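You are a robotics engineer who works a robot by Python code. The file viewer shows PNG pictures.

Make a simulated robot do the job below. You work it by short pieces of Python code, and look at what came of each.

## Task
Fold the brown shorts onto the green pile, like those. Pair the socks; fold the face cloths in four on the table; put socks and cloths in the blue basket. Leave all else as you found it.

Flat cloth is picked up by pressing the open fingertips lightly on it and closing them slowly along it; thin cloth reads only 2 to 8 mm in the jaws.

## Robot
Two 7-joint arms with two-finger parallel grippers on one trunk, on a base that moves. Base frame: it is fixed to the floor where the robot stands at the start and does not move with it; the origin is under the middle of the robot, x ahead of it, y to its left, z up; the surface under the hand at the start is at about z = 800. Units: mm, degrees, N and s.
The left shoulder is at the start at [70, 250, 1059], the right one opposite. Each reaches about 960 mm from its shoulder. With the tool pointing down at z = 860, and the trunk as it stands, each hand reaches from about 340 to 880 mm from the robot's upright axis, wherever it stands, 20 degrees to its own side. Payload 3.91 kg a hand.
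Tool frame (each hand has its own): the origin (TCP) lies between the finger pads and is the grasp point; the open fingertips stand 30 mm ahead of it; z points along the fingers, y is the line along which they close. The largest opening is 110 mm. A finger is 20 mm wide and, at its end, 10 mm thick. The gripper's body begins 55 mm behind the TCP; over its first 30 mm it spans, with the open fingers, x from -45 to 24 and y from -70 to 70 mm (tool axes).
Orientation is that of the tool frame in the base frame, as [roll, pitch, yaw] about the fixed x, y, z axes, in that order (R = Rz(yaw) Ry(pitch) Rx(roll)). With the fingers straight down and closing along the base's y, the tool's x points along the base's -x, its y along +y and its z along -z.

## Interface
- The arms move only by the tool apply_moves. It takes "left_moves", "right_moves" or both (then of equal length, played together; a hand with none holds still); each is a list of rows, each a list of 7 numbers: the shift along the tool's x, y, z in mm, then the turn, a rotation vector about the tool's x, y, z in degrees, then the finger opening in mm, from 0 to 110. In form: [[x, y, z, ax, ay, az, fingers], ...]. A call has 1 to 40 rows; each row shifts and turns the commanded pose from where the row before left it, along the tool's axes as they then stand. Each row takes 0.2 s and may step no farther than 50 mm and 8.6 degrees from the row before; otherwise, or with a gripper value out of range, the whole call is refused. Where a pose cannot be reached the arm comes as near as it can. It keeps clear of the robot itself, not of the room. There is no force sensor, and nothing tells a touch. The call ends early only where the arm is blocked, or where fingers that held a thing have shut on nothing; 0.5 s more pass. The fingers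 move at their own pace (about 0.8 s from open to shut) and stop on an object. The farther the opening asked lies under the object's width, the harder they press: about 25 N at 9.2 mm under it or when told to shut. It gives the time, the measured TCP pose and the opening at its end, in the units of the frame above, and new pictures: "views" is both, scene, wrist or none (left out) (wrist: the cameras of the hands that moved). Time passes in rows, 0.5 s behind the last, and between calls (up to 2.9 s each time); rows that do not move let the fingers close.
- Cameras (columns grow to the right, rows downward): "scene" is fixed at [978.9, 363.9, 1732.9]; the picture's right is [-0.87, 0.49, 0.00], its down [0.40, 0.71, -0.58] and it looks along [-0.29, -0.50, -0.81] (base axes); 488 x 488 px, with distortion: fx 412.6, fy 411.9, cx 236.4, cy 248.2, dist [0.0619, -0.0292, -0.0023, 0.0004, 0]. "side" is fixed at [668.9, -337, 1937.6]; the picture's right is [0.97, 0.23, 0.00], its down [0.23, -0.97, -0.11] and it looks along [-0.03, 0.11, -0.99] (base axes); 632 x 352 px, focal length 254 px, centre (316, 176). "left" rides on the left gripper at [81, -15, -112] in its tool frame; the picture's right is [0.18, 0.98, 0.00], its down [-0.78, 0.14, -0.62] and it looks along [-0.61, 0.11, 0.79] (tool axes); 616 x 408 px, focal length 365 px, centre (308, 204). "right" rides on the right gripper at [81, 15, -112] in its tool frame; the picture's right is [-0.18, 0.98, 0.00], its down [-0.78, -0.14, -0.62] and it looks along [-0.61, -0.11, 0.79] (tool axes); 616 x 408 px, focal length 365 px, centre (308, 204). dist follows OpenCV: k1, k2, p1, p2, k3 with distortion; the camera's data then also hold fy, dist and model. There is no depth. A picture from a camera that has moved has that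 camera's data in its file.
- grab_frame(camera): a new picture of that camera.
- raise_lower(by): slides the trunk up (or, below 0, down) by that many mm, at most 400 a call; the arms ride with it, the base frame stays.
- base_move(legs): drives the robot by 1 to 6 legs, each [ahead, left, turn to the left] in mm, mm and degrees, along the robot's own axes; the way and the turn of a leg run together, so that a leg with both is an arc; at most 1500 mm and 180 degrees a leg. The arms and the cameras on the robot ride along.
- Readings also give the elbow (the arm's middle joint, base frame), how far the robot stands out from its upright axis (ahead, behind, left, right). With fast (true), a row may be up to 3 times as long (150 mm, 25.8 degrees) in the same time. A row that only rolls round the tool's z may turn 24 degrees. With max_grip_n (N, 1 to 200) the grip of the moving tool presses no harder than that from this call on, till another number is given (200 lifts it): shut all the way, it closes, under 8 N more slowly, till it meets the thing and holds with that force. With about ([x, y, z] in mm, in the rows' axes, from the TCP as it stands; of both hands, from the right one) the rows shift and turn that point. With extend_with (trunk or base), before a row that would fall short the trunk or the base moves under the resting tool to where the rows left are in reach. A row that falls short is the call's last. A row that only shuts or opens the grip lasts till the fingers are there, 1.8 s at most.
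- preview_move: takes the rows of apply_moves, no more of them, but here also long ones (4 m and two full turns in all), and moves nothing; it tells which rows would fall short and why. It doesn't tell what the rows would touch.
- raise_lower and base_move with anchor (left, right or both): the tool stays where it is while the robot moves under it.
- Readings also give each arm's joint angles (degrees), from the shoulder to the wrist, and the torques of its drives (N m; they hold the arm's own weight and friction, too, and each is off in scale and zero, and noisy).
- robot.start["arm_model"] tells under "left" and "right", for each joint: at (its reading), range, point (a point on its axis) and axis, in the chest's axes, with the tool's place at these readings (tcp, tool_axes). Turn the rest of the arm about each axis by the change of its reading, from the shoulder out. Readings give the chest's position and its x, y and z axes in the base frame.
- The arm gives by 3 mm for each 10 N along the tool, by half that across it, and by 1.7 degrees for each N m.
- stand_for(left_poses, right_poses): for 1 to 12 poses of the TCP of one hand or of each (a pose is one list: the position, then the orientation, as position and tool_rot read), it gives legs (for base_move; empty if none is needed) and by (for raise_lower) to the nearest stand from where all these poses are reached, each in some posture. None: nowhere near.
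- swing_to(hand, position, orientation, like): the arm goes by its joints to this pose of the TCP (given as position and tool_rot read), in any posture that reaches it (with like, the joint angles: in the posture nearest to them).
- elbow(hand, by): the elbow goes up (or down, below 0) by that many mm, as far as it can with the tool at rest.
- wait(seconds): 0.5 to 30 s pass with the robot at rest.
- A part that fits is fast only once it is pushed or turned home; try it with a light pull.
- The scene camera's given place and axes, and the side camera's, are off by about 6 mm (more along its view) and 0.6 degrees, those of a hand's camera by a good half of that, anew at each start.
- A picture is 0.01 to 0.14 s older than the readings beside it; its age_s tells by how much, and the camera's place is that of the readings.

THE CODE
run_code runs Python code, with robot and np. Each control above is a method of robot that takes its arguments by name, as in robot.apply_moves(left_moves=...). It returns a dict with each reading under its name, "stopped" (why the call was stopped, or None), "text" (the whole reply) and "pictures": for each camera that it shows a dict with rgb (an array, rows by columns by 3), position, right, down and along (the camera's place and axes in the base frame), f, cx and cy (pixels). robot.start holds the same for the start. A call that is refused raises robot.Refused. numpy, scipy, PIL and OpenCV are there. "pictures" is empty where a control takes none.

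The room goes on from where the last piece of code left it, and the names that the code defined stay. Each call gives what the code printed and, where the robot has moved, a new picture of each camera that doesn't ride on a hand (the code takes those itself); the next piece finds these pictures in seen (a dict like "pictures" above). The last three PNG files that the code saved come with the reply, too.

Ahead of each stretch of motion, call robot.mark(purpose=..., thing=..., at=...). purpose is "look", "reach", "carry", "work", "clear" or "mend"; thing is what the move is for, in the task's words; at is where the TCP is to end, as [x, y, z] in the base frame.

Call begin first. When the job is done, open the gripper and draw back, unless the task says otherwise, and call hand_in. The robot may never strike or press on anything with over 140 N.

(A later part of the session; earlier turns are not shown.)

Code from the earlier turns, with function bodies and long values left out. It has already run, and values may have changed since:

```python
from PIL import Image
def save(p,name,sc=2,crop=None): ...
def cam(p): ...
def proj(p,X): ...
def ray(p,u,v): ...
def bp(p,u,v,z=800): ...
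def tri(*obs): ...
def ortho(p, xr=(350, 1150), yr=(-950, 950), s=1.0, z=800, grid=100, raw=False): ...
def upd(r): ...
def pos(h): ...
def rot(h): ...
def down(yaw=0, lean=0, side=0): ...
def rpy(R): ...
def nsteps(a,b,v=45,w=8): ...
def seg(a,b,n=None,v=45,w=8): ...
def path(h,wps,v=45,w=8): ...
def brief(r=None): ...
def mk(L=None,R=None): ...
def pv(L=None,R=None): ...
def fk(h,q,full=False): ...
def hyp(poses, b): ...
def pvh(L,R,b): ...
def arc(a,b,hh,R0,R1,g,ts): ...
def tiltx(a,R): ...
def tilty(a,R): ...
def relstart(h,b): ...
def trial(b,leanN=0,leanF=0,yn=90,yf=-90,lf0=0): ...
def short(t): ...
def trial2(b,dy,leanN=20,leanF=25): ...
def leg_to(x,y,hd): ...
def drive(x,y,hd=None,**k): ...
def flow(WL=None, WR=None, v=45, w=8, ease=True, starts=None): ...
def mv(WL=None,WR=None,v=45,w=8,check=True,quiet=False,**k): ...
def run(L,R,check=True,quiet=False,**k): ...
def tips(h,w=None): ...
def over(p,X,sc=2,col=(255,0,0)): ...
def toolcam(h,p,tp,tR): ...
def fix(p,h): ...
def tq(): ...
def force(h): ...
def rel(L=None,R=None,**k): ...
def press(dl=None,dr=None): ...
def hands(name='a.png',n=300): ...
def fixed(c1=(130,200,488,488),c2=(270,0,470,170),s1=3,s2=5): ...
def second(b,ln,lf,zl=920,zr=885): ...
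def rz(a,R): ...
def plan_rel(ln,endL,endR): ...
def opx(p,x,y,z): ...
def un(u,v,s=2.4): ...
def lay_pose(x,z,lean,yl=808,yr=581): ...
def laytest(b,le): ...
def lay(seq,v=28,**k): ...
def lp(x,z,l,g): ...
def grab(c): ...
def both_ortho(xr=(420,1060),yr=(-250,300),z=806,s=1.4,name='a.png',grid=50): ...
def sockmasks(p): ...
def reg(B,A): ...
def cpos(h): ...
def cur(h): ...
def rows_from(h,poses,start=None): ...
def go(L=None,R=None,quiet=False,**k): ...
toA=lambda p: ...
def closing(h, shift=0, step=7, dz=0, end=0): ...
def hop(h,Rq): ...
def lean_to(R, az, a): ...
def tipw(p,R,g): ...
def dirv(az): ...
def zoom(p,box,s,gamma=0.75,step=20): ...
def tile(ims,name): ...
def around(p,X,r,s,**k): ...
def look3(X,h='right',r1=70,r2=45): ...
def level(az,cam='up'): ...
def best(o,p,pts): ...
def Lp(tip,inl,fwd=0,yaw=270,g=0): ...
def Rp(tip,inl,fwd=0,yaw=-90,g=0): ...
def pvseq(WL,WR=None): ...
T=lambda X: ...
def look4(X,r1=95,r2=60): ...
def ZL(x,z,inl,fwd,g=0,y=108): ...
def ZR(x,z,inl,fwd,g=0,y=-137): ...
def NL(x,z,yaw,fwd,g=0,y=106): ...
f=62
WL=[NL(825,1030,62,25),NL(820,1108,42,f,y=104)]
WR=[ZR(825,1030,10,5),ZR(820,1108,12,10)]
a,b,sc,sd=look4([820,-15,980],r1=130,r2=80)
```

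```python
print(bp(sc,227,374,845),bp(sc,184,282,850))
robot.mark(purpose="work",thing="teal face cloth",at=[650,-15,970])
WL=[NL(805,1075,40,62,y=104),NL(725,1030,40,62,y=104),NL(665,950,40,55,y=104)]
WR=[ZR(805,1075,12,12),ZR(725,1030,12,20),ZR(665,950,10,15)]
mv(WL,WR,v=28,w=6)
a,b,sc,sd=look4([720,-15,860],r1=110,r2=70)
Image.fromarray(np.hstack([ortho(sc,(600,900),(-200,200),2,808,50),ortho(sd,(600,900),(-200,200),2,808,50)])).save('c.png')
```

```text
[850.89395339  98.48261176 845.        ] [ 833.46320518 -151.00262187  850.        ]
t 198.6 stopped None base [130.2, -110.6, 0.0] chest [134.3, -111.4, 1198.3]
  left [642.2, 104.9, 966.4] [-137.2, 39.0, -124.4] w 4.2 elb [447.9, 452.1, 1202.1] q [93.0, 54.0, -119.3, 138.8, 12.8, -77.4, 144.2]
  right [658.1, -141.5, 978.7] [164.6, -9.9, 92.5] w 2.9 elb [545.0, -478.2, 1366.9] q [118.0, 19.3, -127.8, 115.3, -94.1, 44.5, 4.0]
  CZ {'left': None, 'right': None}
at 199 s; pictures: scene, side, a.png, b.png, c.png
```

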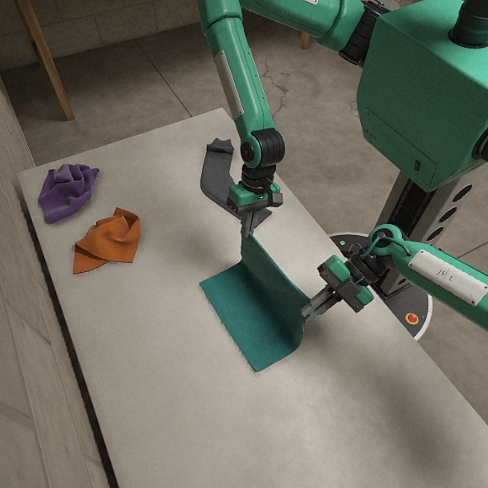

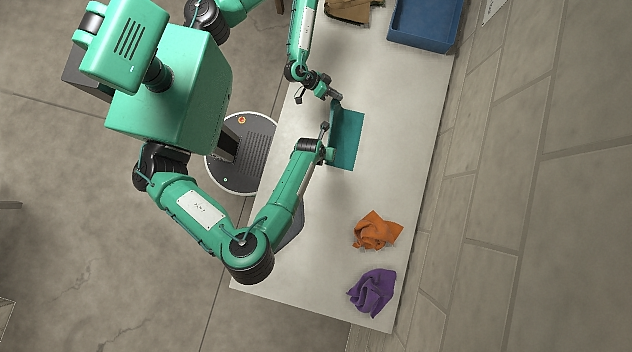

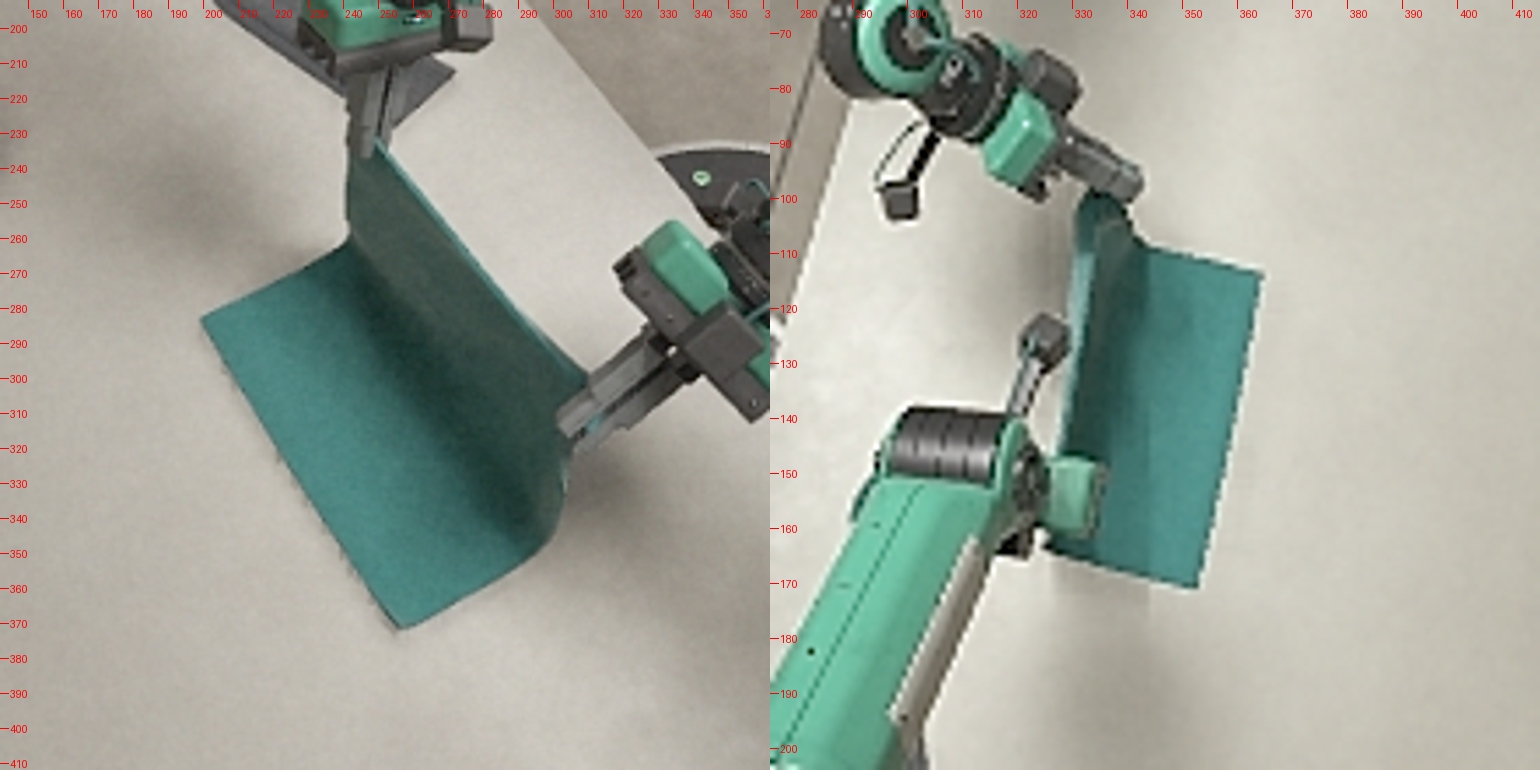

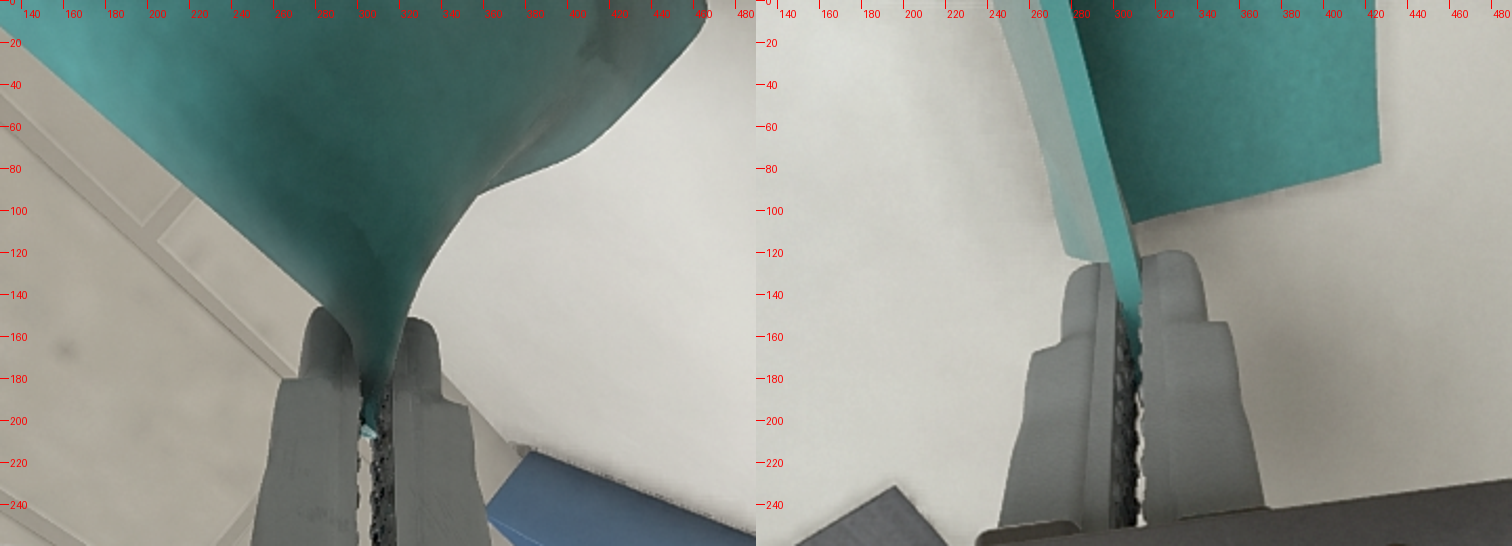

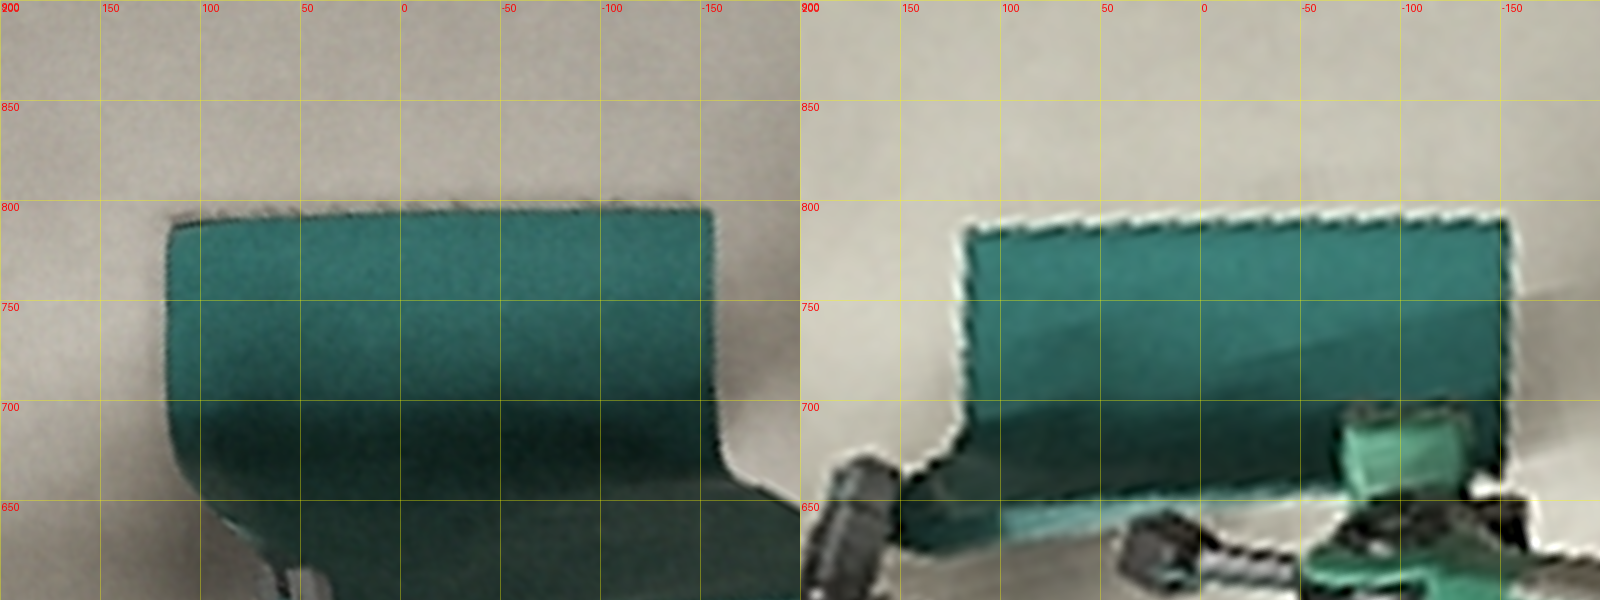

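```python
robot.mark(purpose="work",thing="teal face cloth",at=[770,-20,845])
WL=[NL(718,890,42,28,y=103),NL(768,817,44,0,y=102)]
WR=[ZR(722,890,8,-5,y=-139),ZR(772,818,5,-22,y=-140)]
mv(WL,WR,v=28,w=7)
a,b,sc,sd=look4([720,-15,830],r1=90,r2=60)
Image.fromarray(np.hstack([ortho(a,(600,900),(-200,200),2,810,50),ortho(b,(600,900),(-200,200),2,810,50)])).save('c.png')
```

```text
t 201.3 stopped None base [130.2, -110.7, 0.0] chest [135.3, -111.2, 1196.3]
  left [767.8, 102.5, 847.3] [-179.9, 0.1, -135.7] w 4.2 elb [538.0, 351.9, 1196.1] q [91.4, 34.7, -115.9, 87.2, 92.2, -64.8, 95.9]
  right [783.4, -142.8, 847.0] [-158.1, -4.8, 87.9] w 2.9 elb [599.0, -390.9, 1174.7] q [88.3, 6.8, -118.7, 55.6, -54.6, 77.6, -49.2]
  CZ {'left': None, 'right': np.float64(845.709669202271)}
at 201 s; pictures: scene, side, a.png, b.png, c.png
```

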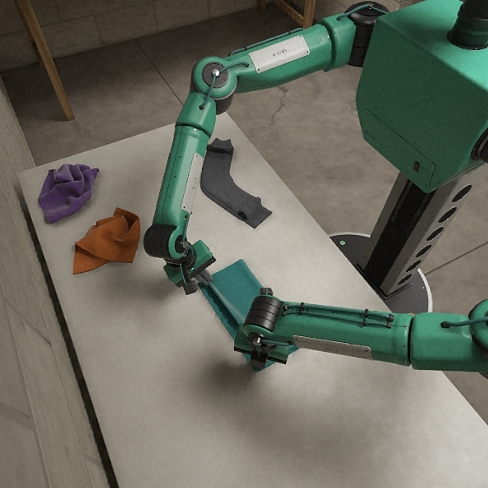

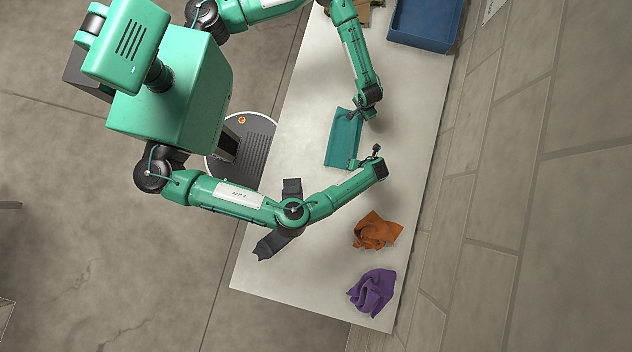

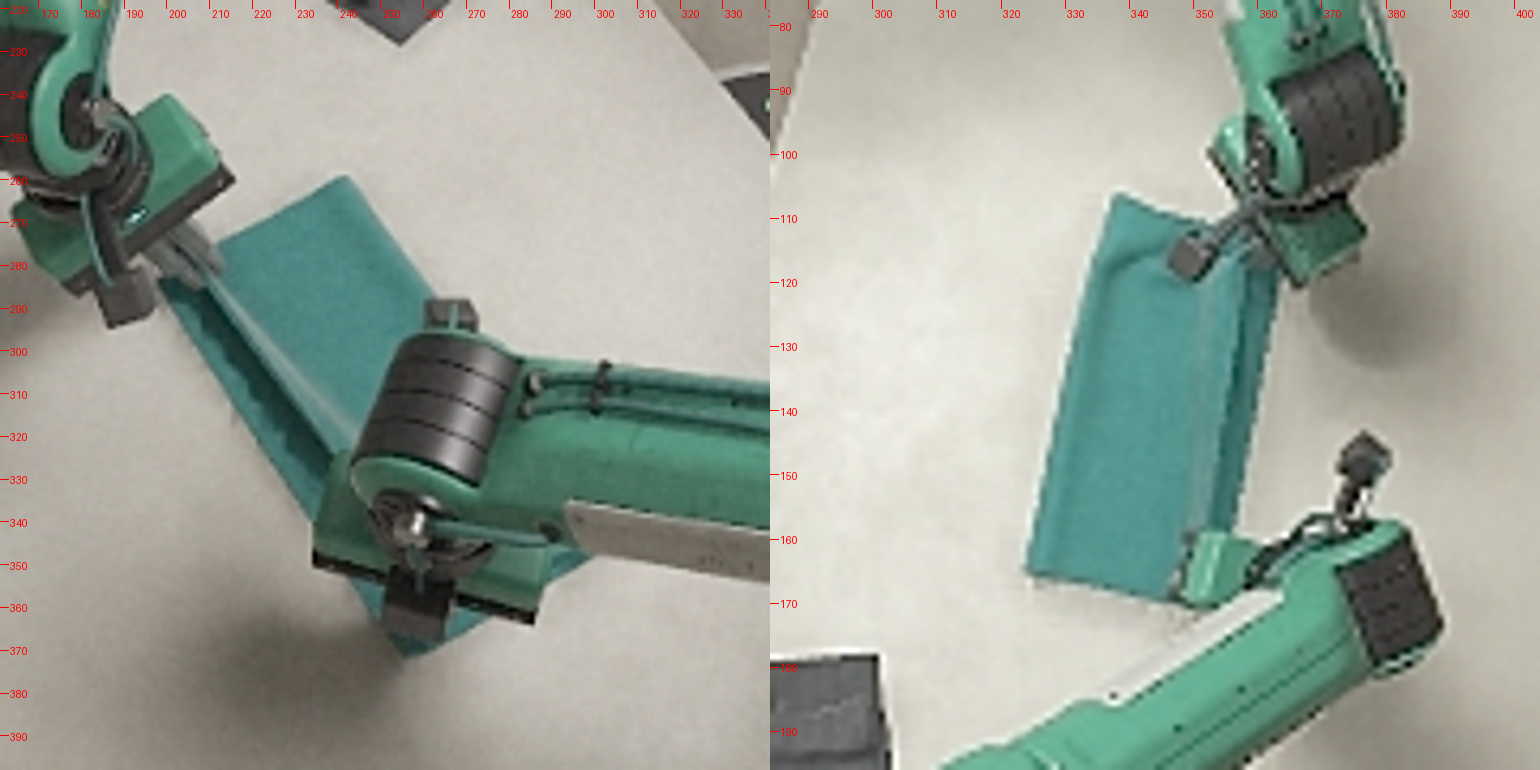

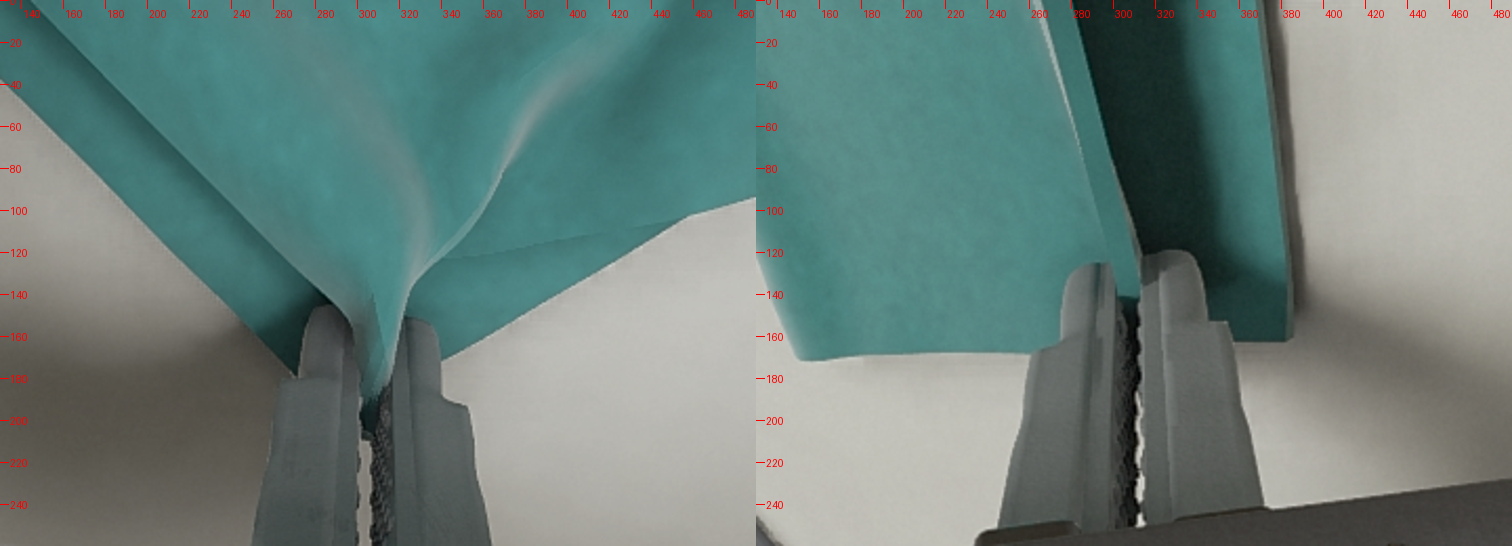

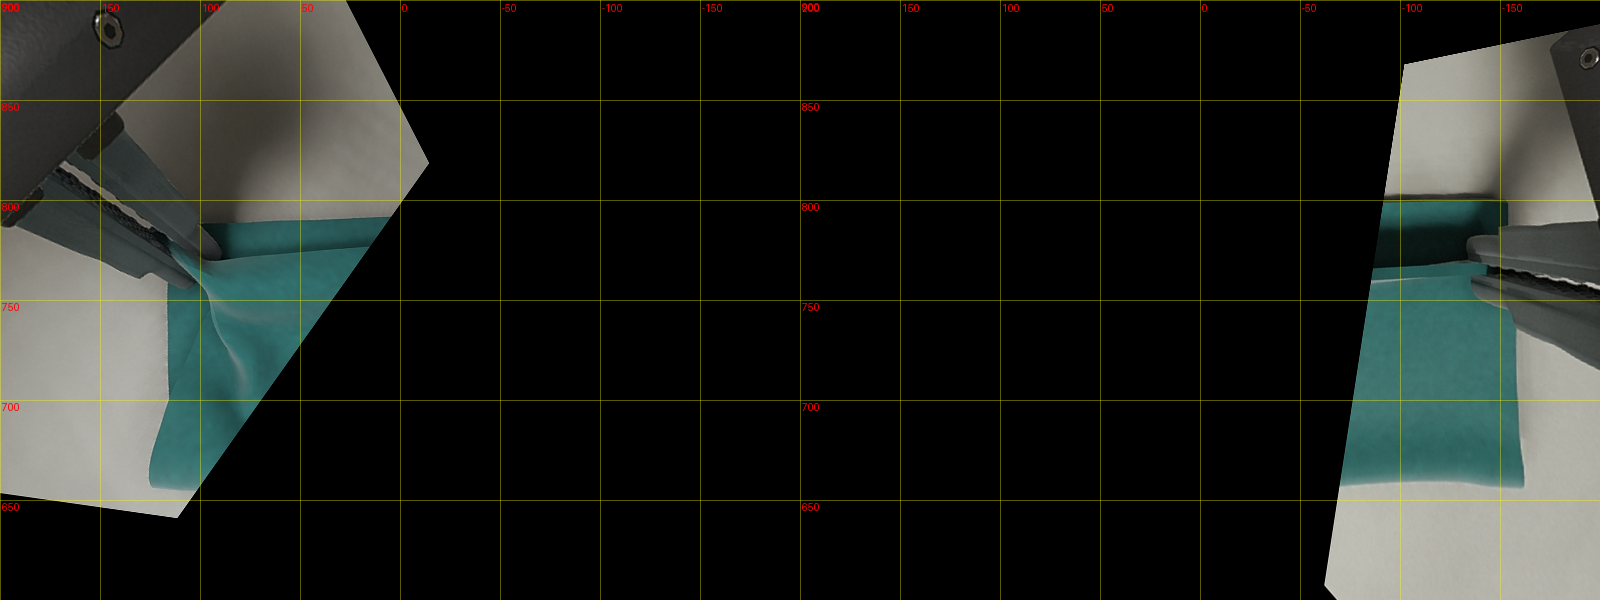

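```python
robot.mark(purpose="clear",thing="teal face cloth",at=[724,-19,925])
WL=[NL(774,817,44,0,0,y=107),NL(777,820,44,0,36,y=109),NL(779,860,40,0,45,y=108),([728,-15,930],down(0),70)]
WR=[ZR(774,818,5,-22,0,y=-140),ZR(784,826,5,-22,40,y=-140),ZR(800,865,5,-18,45,y=-150),([800,-330,1010],down(-70),45)]
L1,R1=flow(WL[:1],WR[:1],v=20)
st={'left':L1[-1],'right':R1[-1]}
L2,R2=flow(WL[1:2],WR[1:2],v=4,starts=st,ease=False)
st={'left':L2[-1],'right':R2[-1]}
L3,R3=flow(WL[2:],WR[2:],v=45,w=8,starts=st)
print(len(L1),len(L2),len(L3))
run(L1+L2+L3,R1+R2+R3)
a=grab('left');sc=grab('scene');sd=grab('side')
save(a,'a.png',2)
Image.fromarray(np.hstack([ortho(a,(600,900),(-200,200),2,811,50),ortho(sd,(600,900),(-200,200),2,811,50)])).save('c.png')
```

```text
1 4 8
t 205.3 stopped None base [130.2, -110.7, 0.0] chest [135.3, -112.5, 1197.8]
  left [727.9, -11.8, 929.1] [179.7, 0.1, -180.0] w 69.0 elb [562.8, 301.9, 1236.9] q [97.2, 26.6, -111.2, 95.1, 94.7, -71.8, 66.5]
  right [802.2, -331.1, 1011.3] [179.9, 0.3, 110.1] w 45.6 elb [528.2, -563.0, 1309.1] q [110.5, 32.8, -121.6, 84.6, -70.6, 72.4, -65.8]
  CZ {'left': None, 'right': None}
at 205 s; pictures: scene, side, a.png, c.png
```

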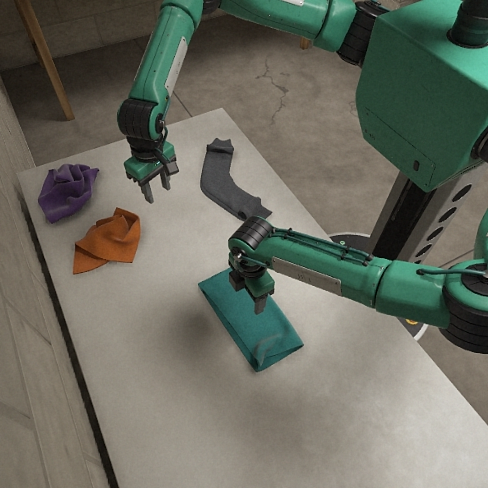

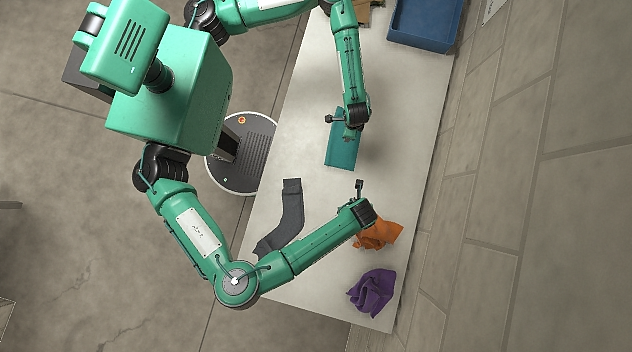

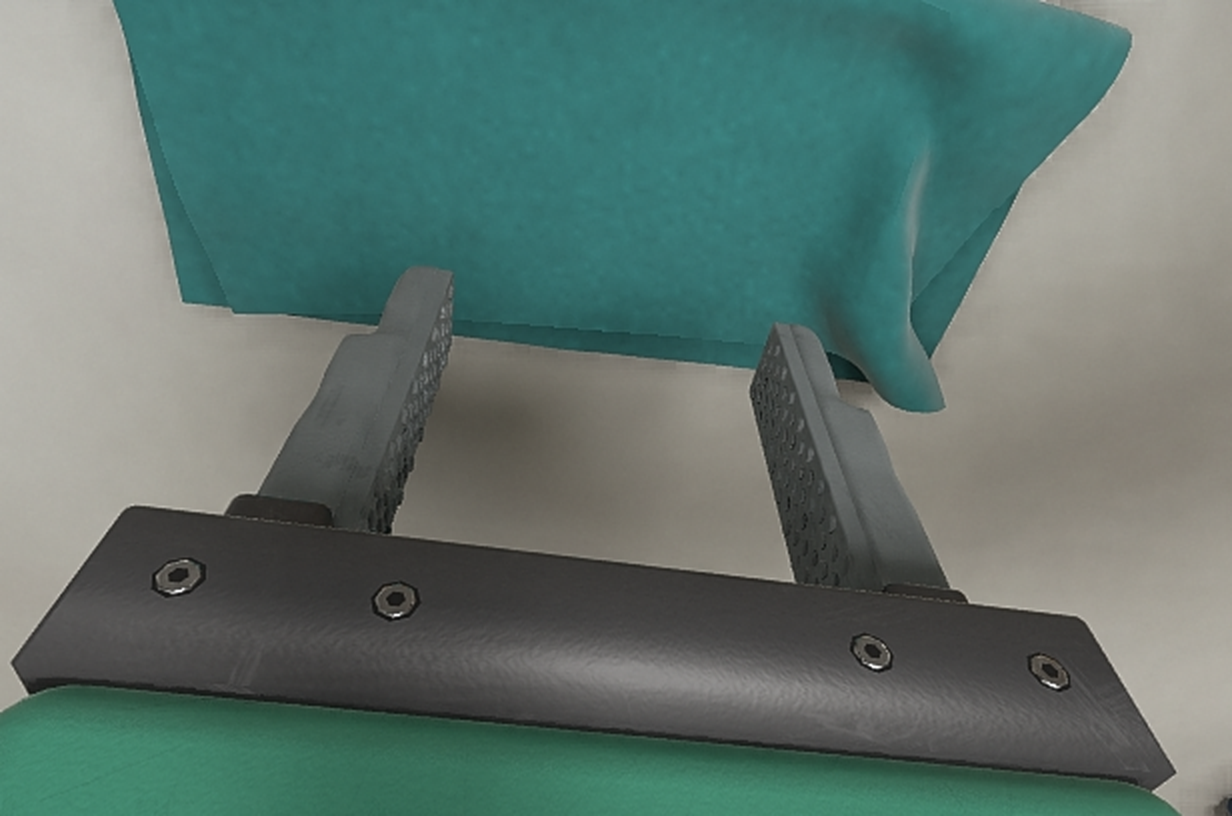

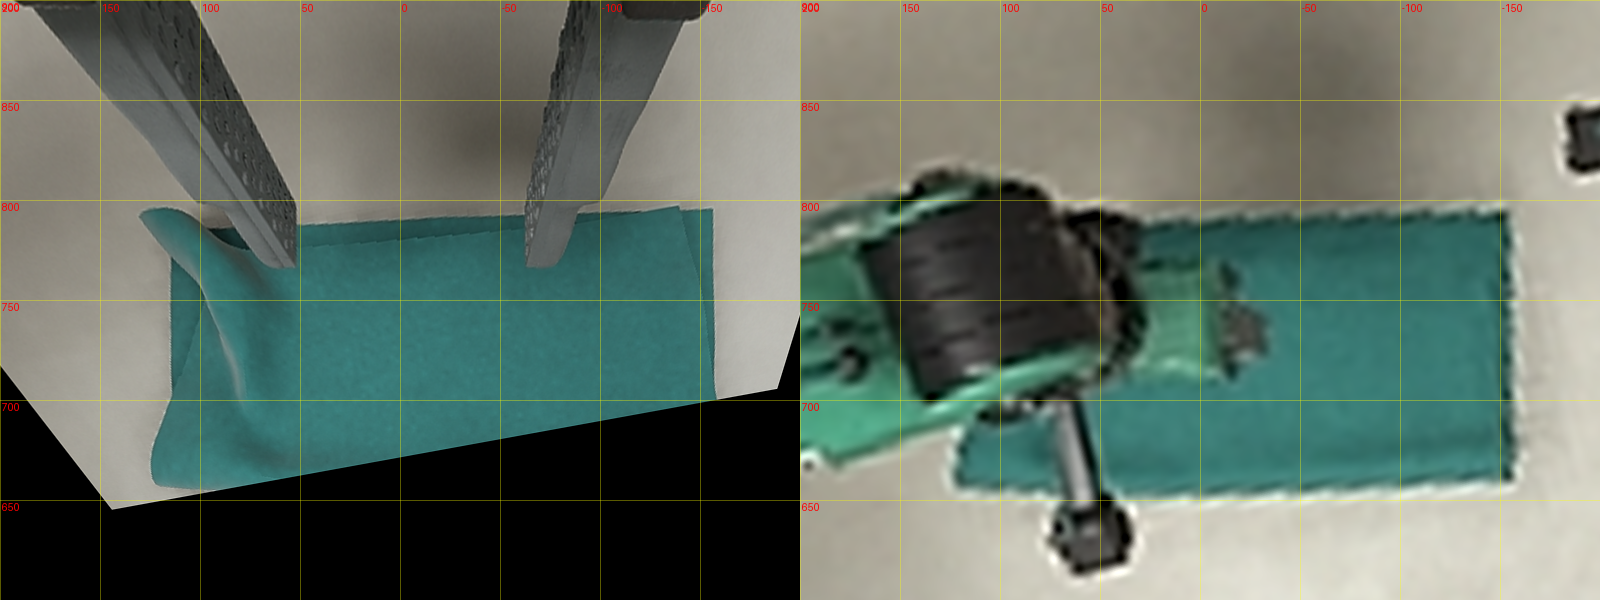

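```python
robot.mark(purpose="reach",thing="teal face cloth",at=[724,-19,834])
mv([([724,-19,860],down(0),66),([724,-19,833.5],down(0),66)],None,v=30)
tq()
run(closing('left'),None)
a=grab('left');sc=grab('scene');sd=grab('side')
save(a,'a.png',2); tile([around(sc,[724,-19,820],80,385/80,step=10),around(sd,[724,-19,820],50,385/50,step=10)],'b.png')
```

```text
t 206.8 stopped None base [130.2, -110.6, 0.0] chest [133.5, -112.7, 1197.5]
  left [724.5, -19.7, 839.0] [180.0, 0.1, -179.9] w 66.1 elb [572.0, 283.0, 1185.0] q [89.3, 23.7, -114.3, 90.7, 88.7, -65.3, 67.4]
  right [800.1, -331.5, 1012.6] [179.9, 0.3, 110.1] w 45.6 elb [527.8, -563.9, 1309.2] q [110.6, 32.8, -121.6, 84.7, -70.6, 72.5, -65.8]
  CZ {'left': np.float64(833.5), 'right': None}
  tq L [20.47, -0.92, 5.13, -1.07, -0.29, 0.58, 0.04] R [30.82, -3.35, 11.01, -3.39, 0.05, 0.29, -0.09]
t 210.8 stopped None base [130.2, -110.6, 0.0] chest [134.0, -112.5, 1197.3]
  left [725.4, -20.0, 839.5] [180.0, 0.5, -179.9] w 10.3 elb [572.0, 283.0, 1185.0] q [89.4, 23.8, -114.2, 90.9, 88.3, -65.3, 67.7]
  right [800.6, -331.1, 1012.5] [179.9, 0.3, 110.1] w 45.6 elb [527.8, -563.9, 1309.2] q [110.6, 32.8, -121.6, 84.7, -70.6, 72.5, -65.9]
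  CZ {'left': np.float64(833.4996509343268), 'right': None}
at 211 s; pictures: scene, side, a.png, b.png
```

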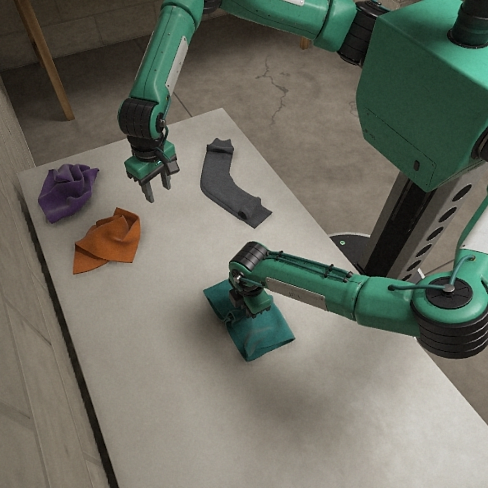

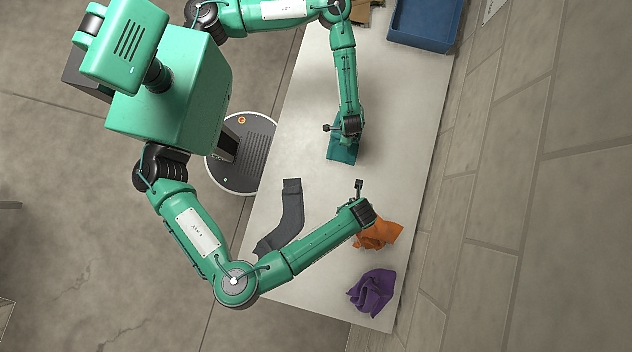

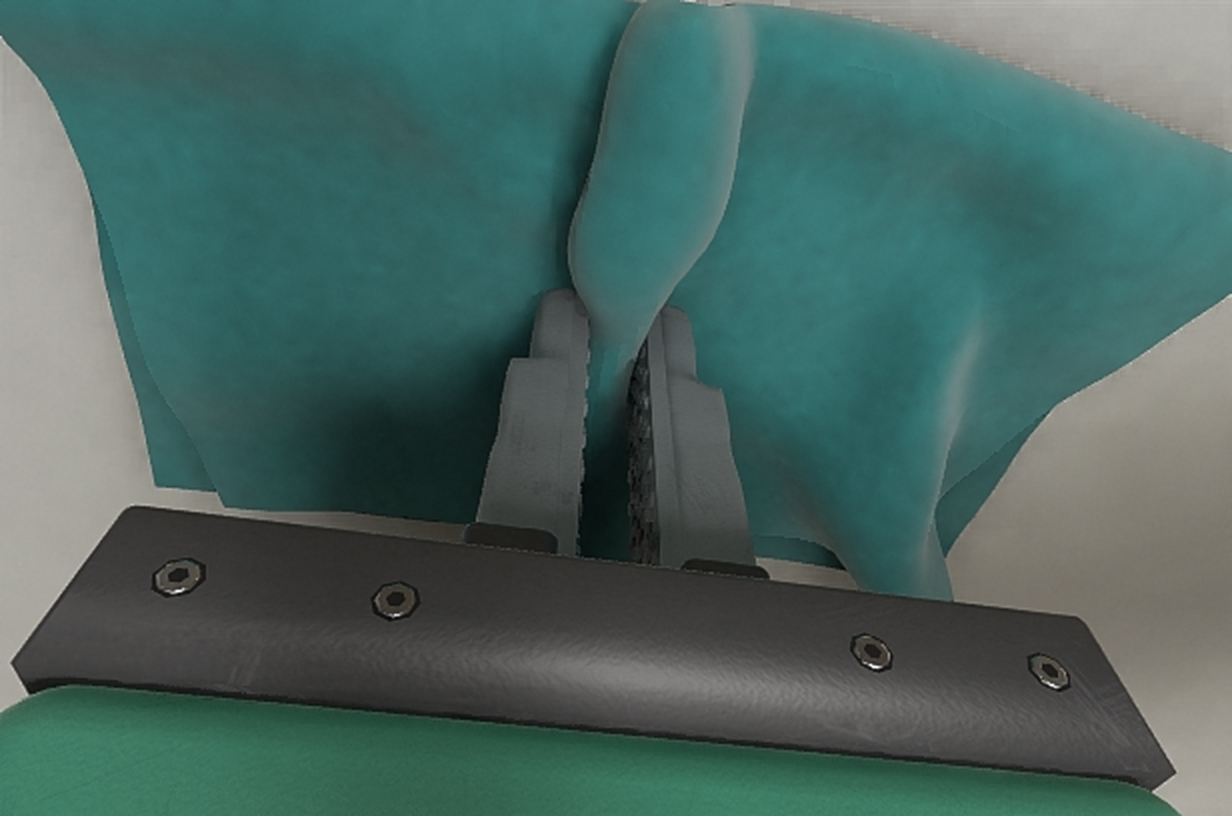

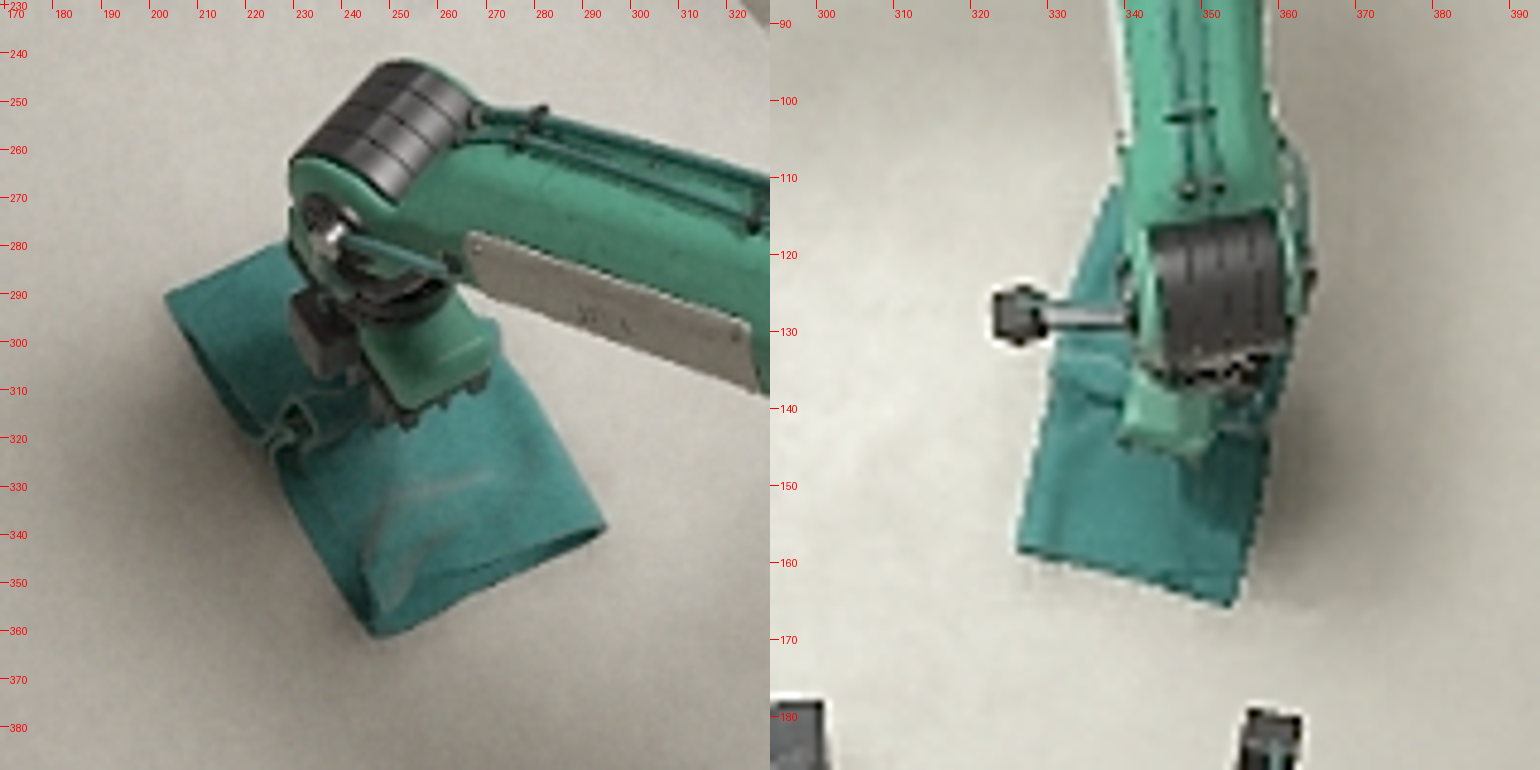

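```python
def FL(x,y,z,th,g=0,yaw=0): return tipw([x,y,z],tiltx(-th,down(yaw)),g)
W=[FL(730,-15,880,0),FL(790,40,945,0),FL(895,120,940,5),FL(900,200,890,25),FL(900,295,826,45)]
print(pvseq(W))
robot.mark(purpose="work",thing="teal face cloth",at=[900,315,848])
mv(W[:3],None,v=35)
a=grab('left');sc=grab('scene');sd=grab('side')
save(a,'a.png',2); tile([around(sc,[895,120,880],80,385/80,step=10),around(sd,[895,120,880],50,385/50,step=10)],'b.png')
```

```text
left : row 5 (row 5: joint 4 at its end ; short by 40.0 mm and 6.0 degrees; the last pose is in reach with the
t 213.6 stopped None base [130.2, -110.6, 0.0] chest [135.6, -112.0, 1198.1]
  left [896.0, 122.3, 968.9] [-175.5, -0.5, 179.6] w 9.8 elb [565.0, 301.0, 1219.0] q [94.0, 26.7, -105.2, 57.8, 104.4, -78.6, 28.5]
  right [801.5, -330.6, 1011.9] [179.9, 0.3, 110.1] w 45.6 elb [527.9, -562.0, 1314.1] q [111.2, 32.5, -122.7, 84.9, -69.9, 71.7, -66.0]
  CZ {'left': None, 'right': None}
at 214 s; pictures: scene, side, a.png, b.png
```

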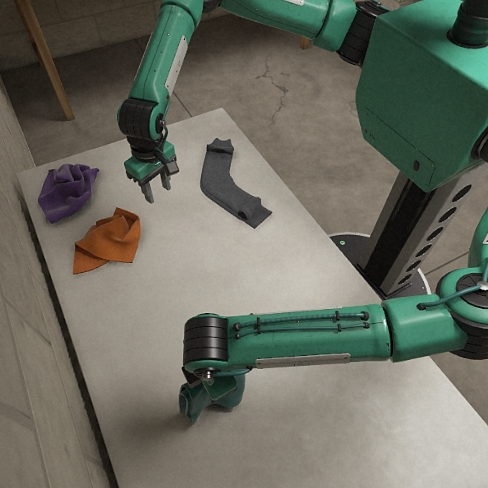

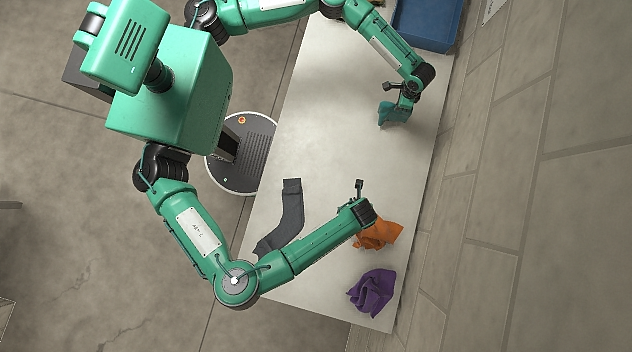

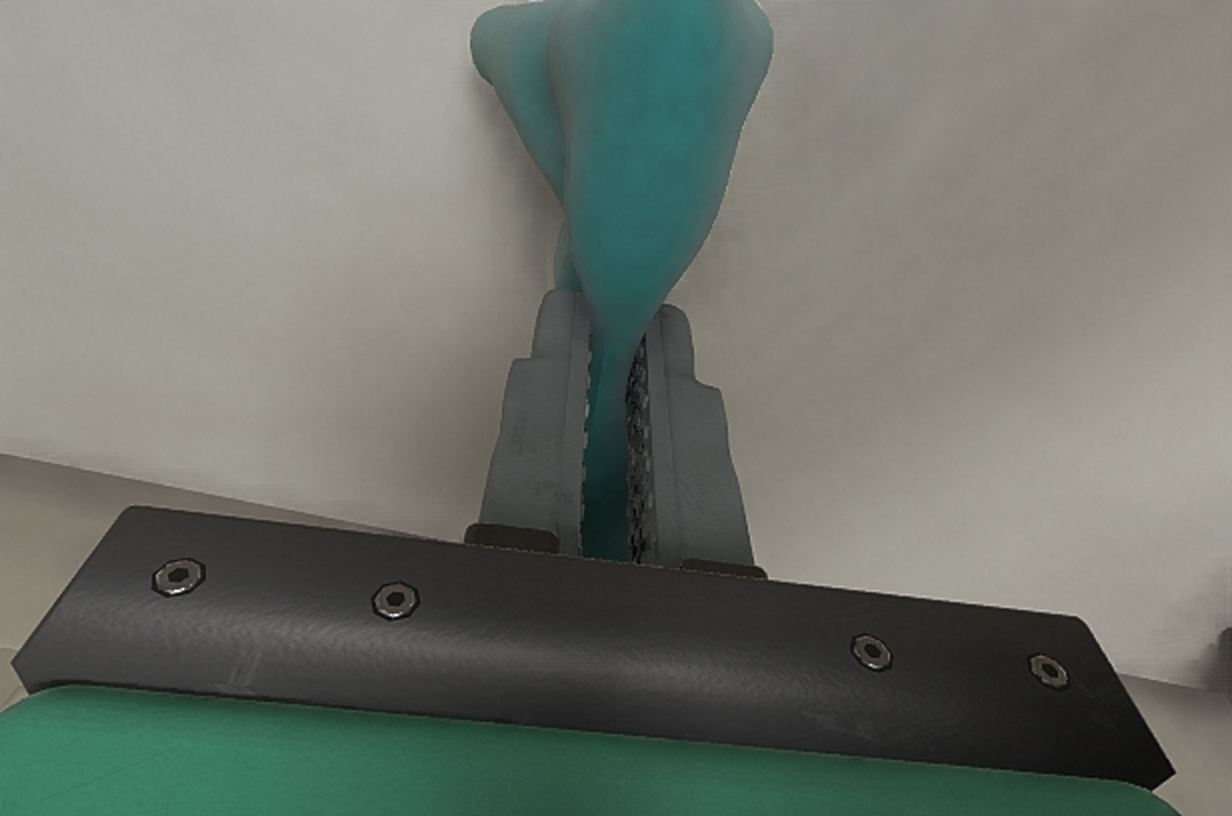

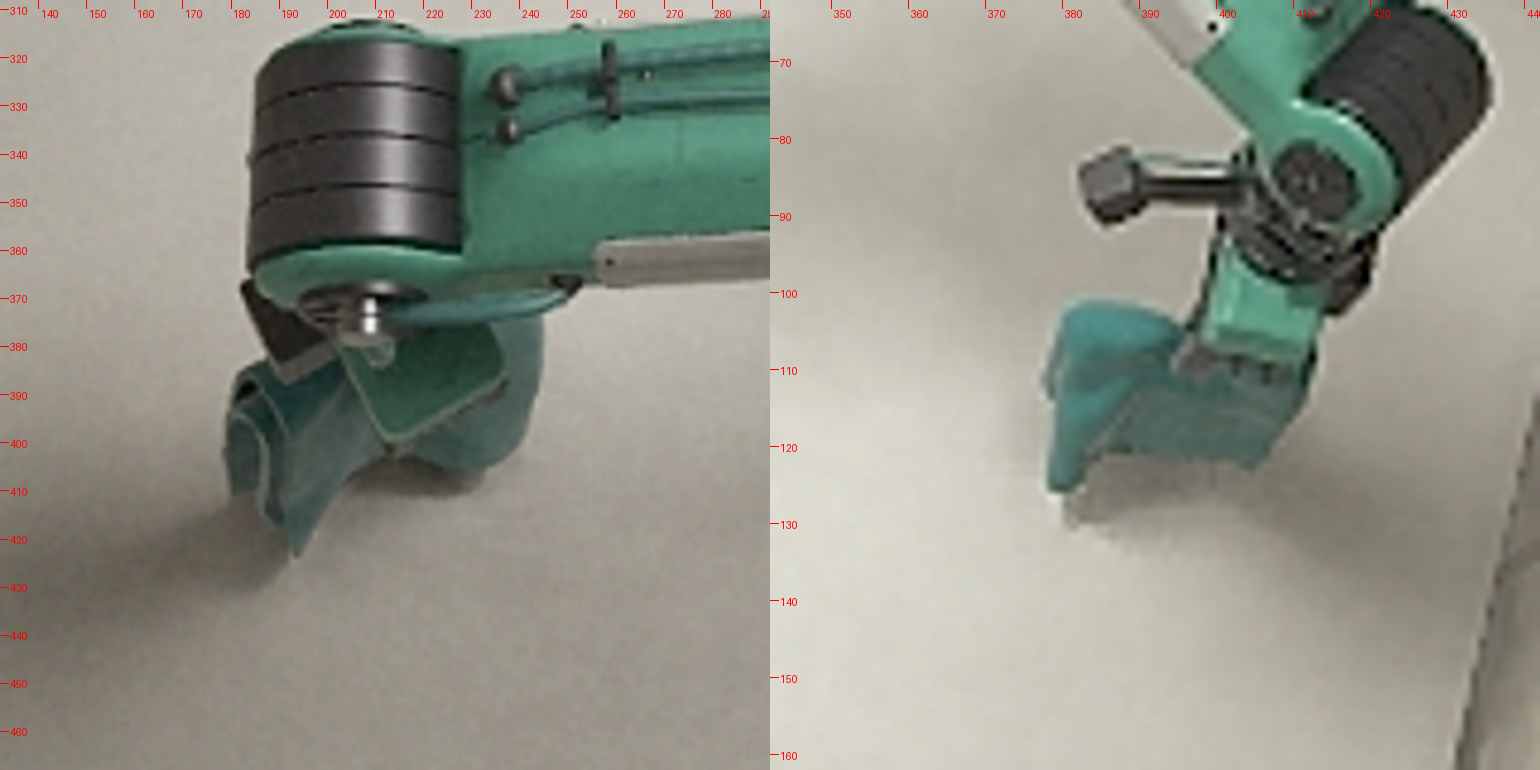

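```python
for x,y in ((860,270),(850,280),(840,290)):
    W=[FL(x+8,y-185,925,8),FL(x,y-120,897,18),FL(x,y-60,868,32),FL(x,y,826,42),FL(x,y+40,875,38,30)]
    print(x,y,pvseq(W))
```

```text
860 270 every row is in reach
850 280 every row is in reach
840 290 every row is in reach
at 217 s; pictures: scene, side
```

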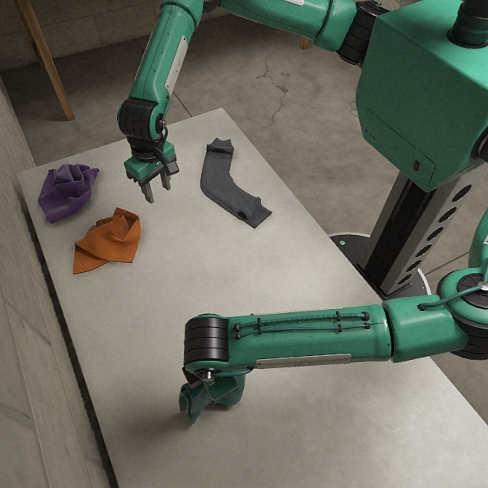

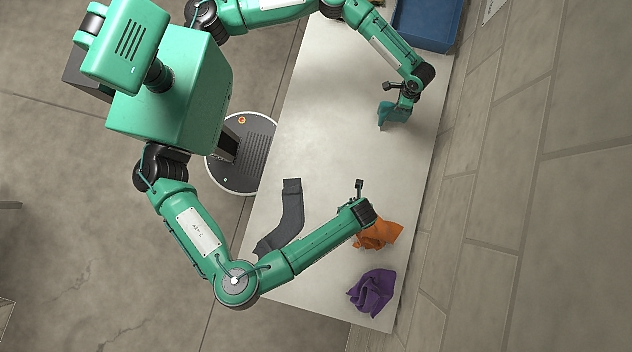

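```python
robot.mark(purpose="work",thing="teal face cloth",at=[850,302,848])
W=[FL(858,118,925,20),FL(850,170,897,30),FL(850,226,864,38),FL(850,282,826,42)]
mv(W,None,v=26,w=7)
a=grab('left');sc=grab('scene');sd=grab('side')
save(a,'a.png',2); tile([around(sc,[850,230,820],70,385/70,step=10),around(sd,[850,230,820],45,385/45,step=10)],'b.png')
```

```text
t 220.0 stopped None base [130.2, -110.6, 0.0] chest [135.3, -111.3, 1198.6]
  left [849.3, 300.8, 846.0] [-137.7, 0.0, 180.0] w 9.6 elb [491.9, 392.9, 1098.1] q [70.8, 42.2, -86.2, 39.9, 131.1, -79.1, -13.5]
  right [801.5, -330.1, 1011.8] [180.0, 0.3, 110.1] w 45.6 elb [527.9, -562.0, 1314.1] q [111.2, 32.5, -122.7, 84.8, -69.9, 71.7, -66.0]
  CZ {'left': None, 'right': None}
at 220 s; pictures: scene, side, a.png, b.png
```

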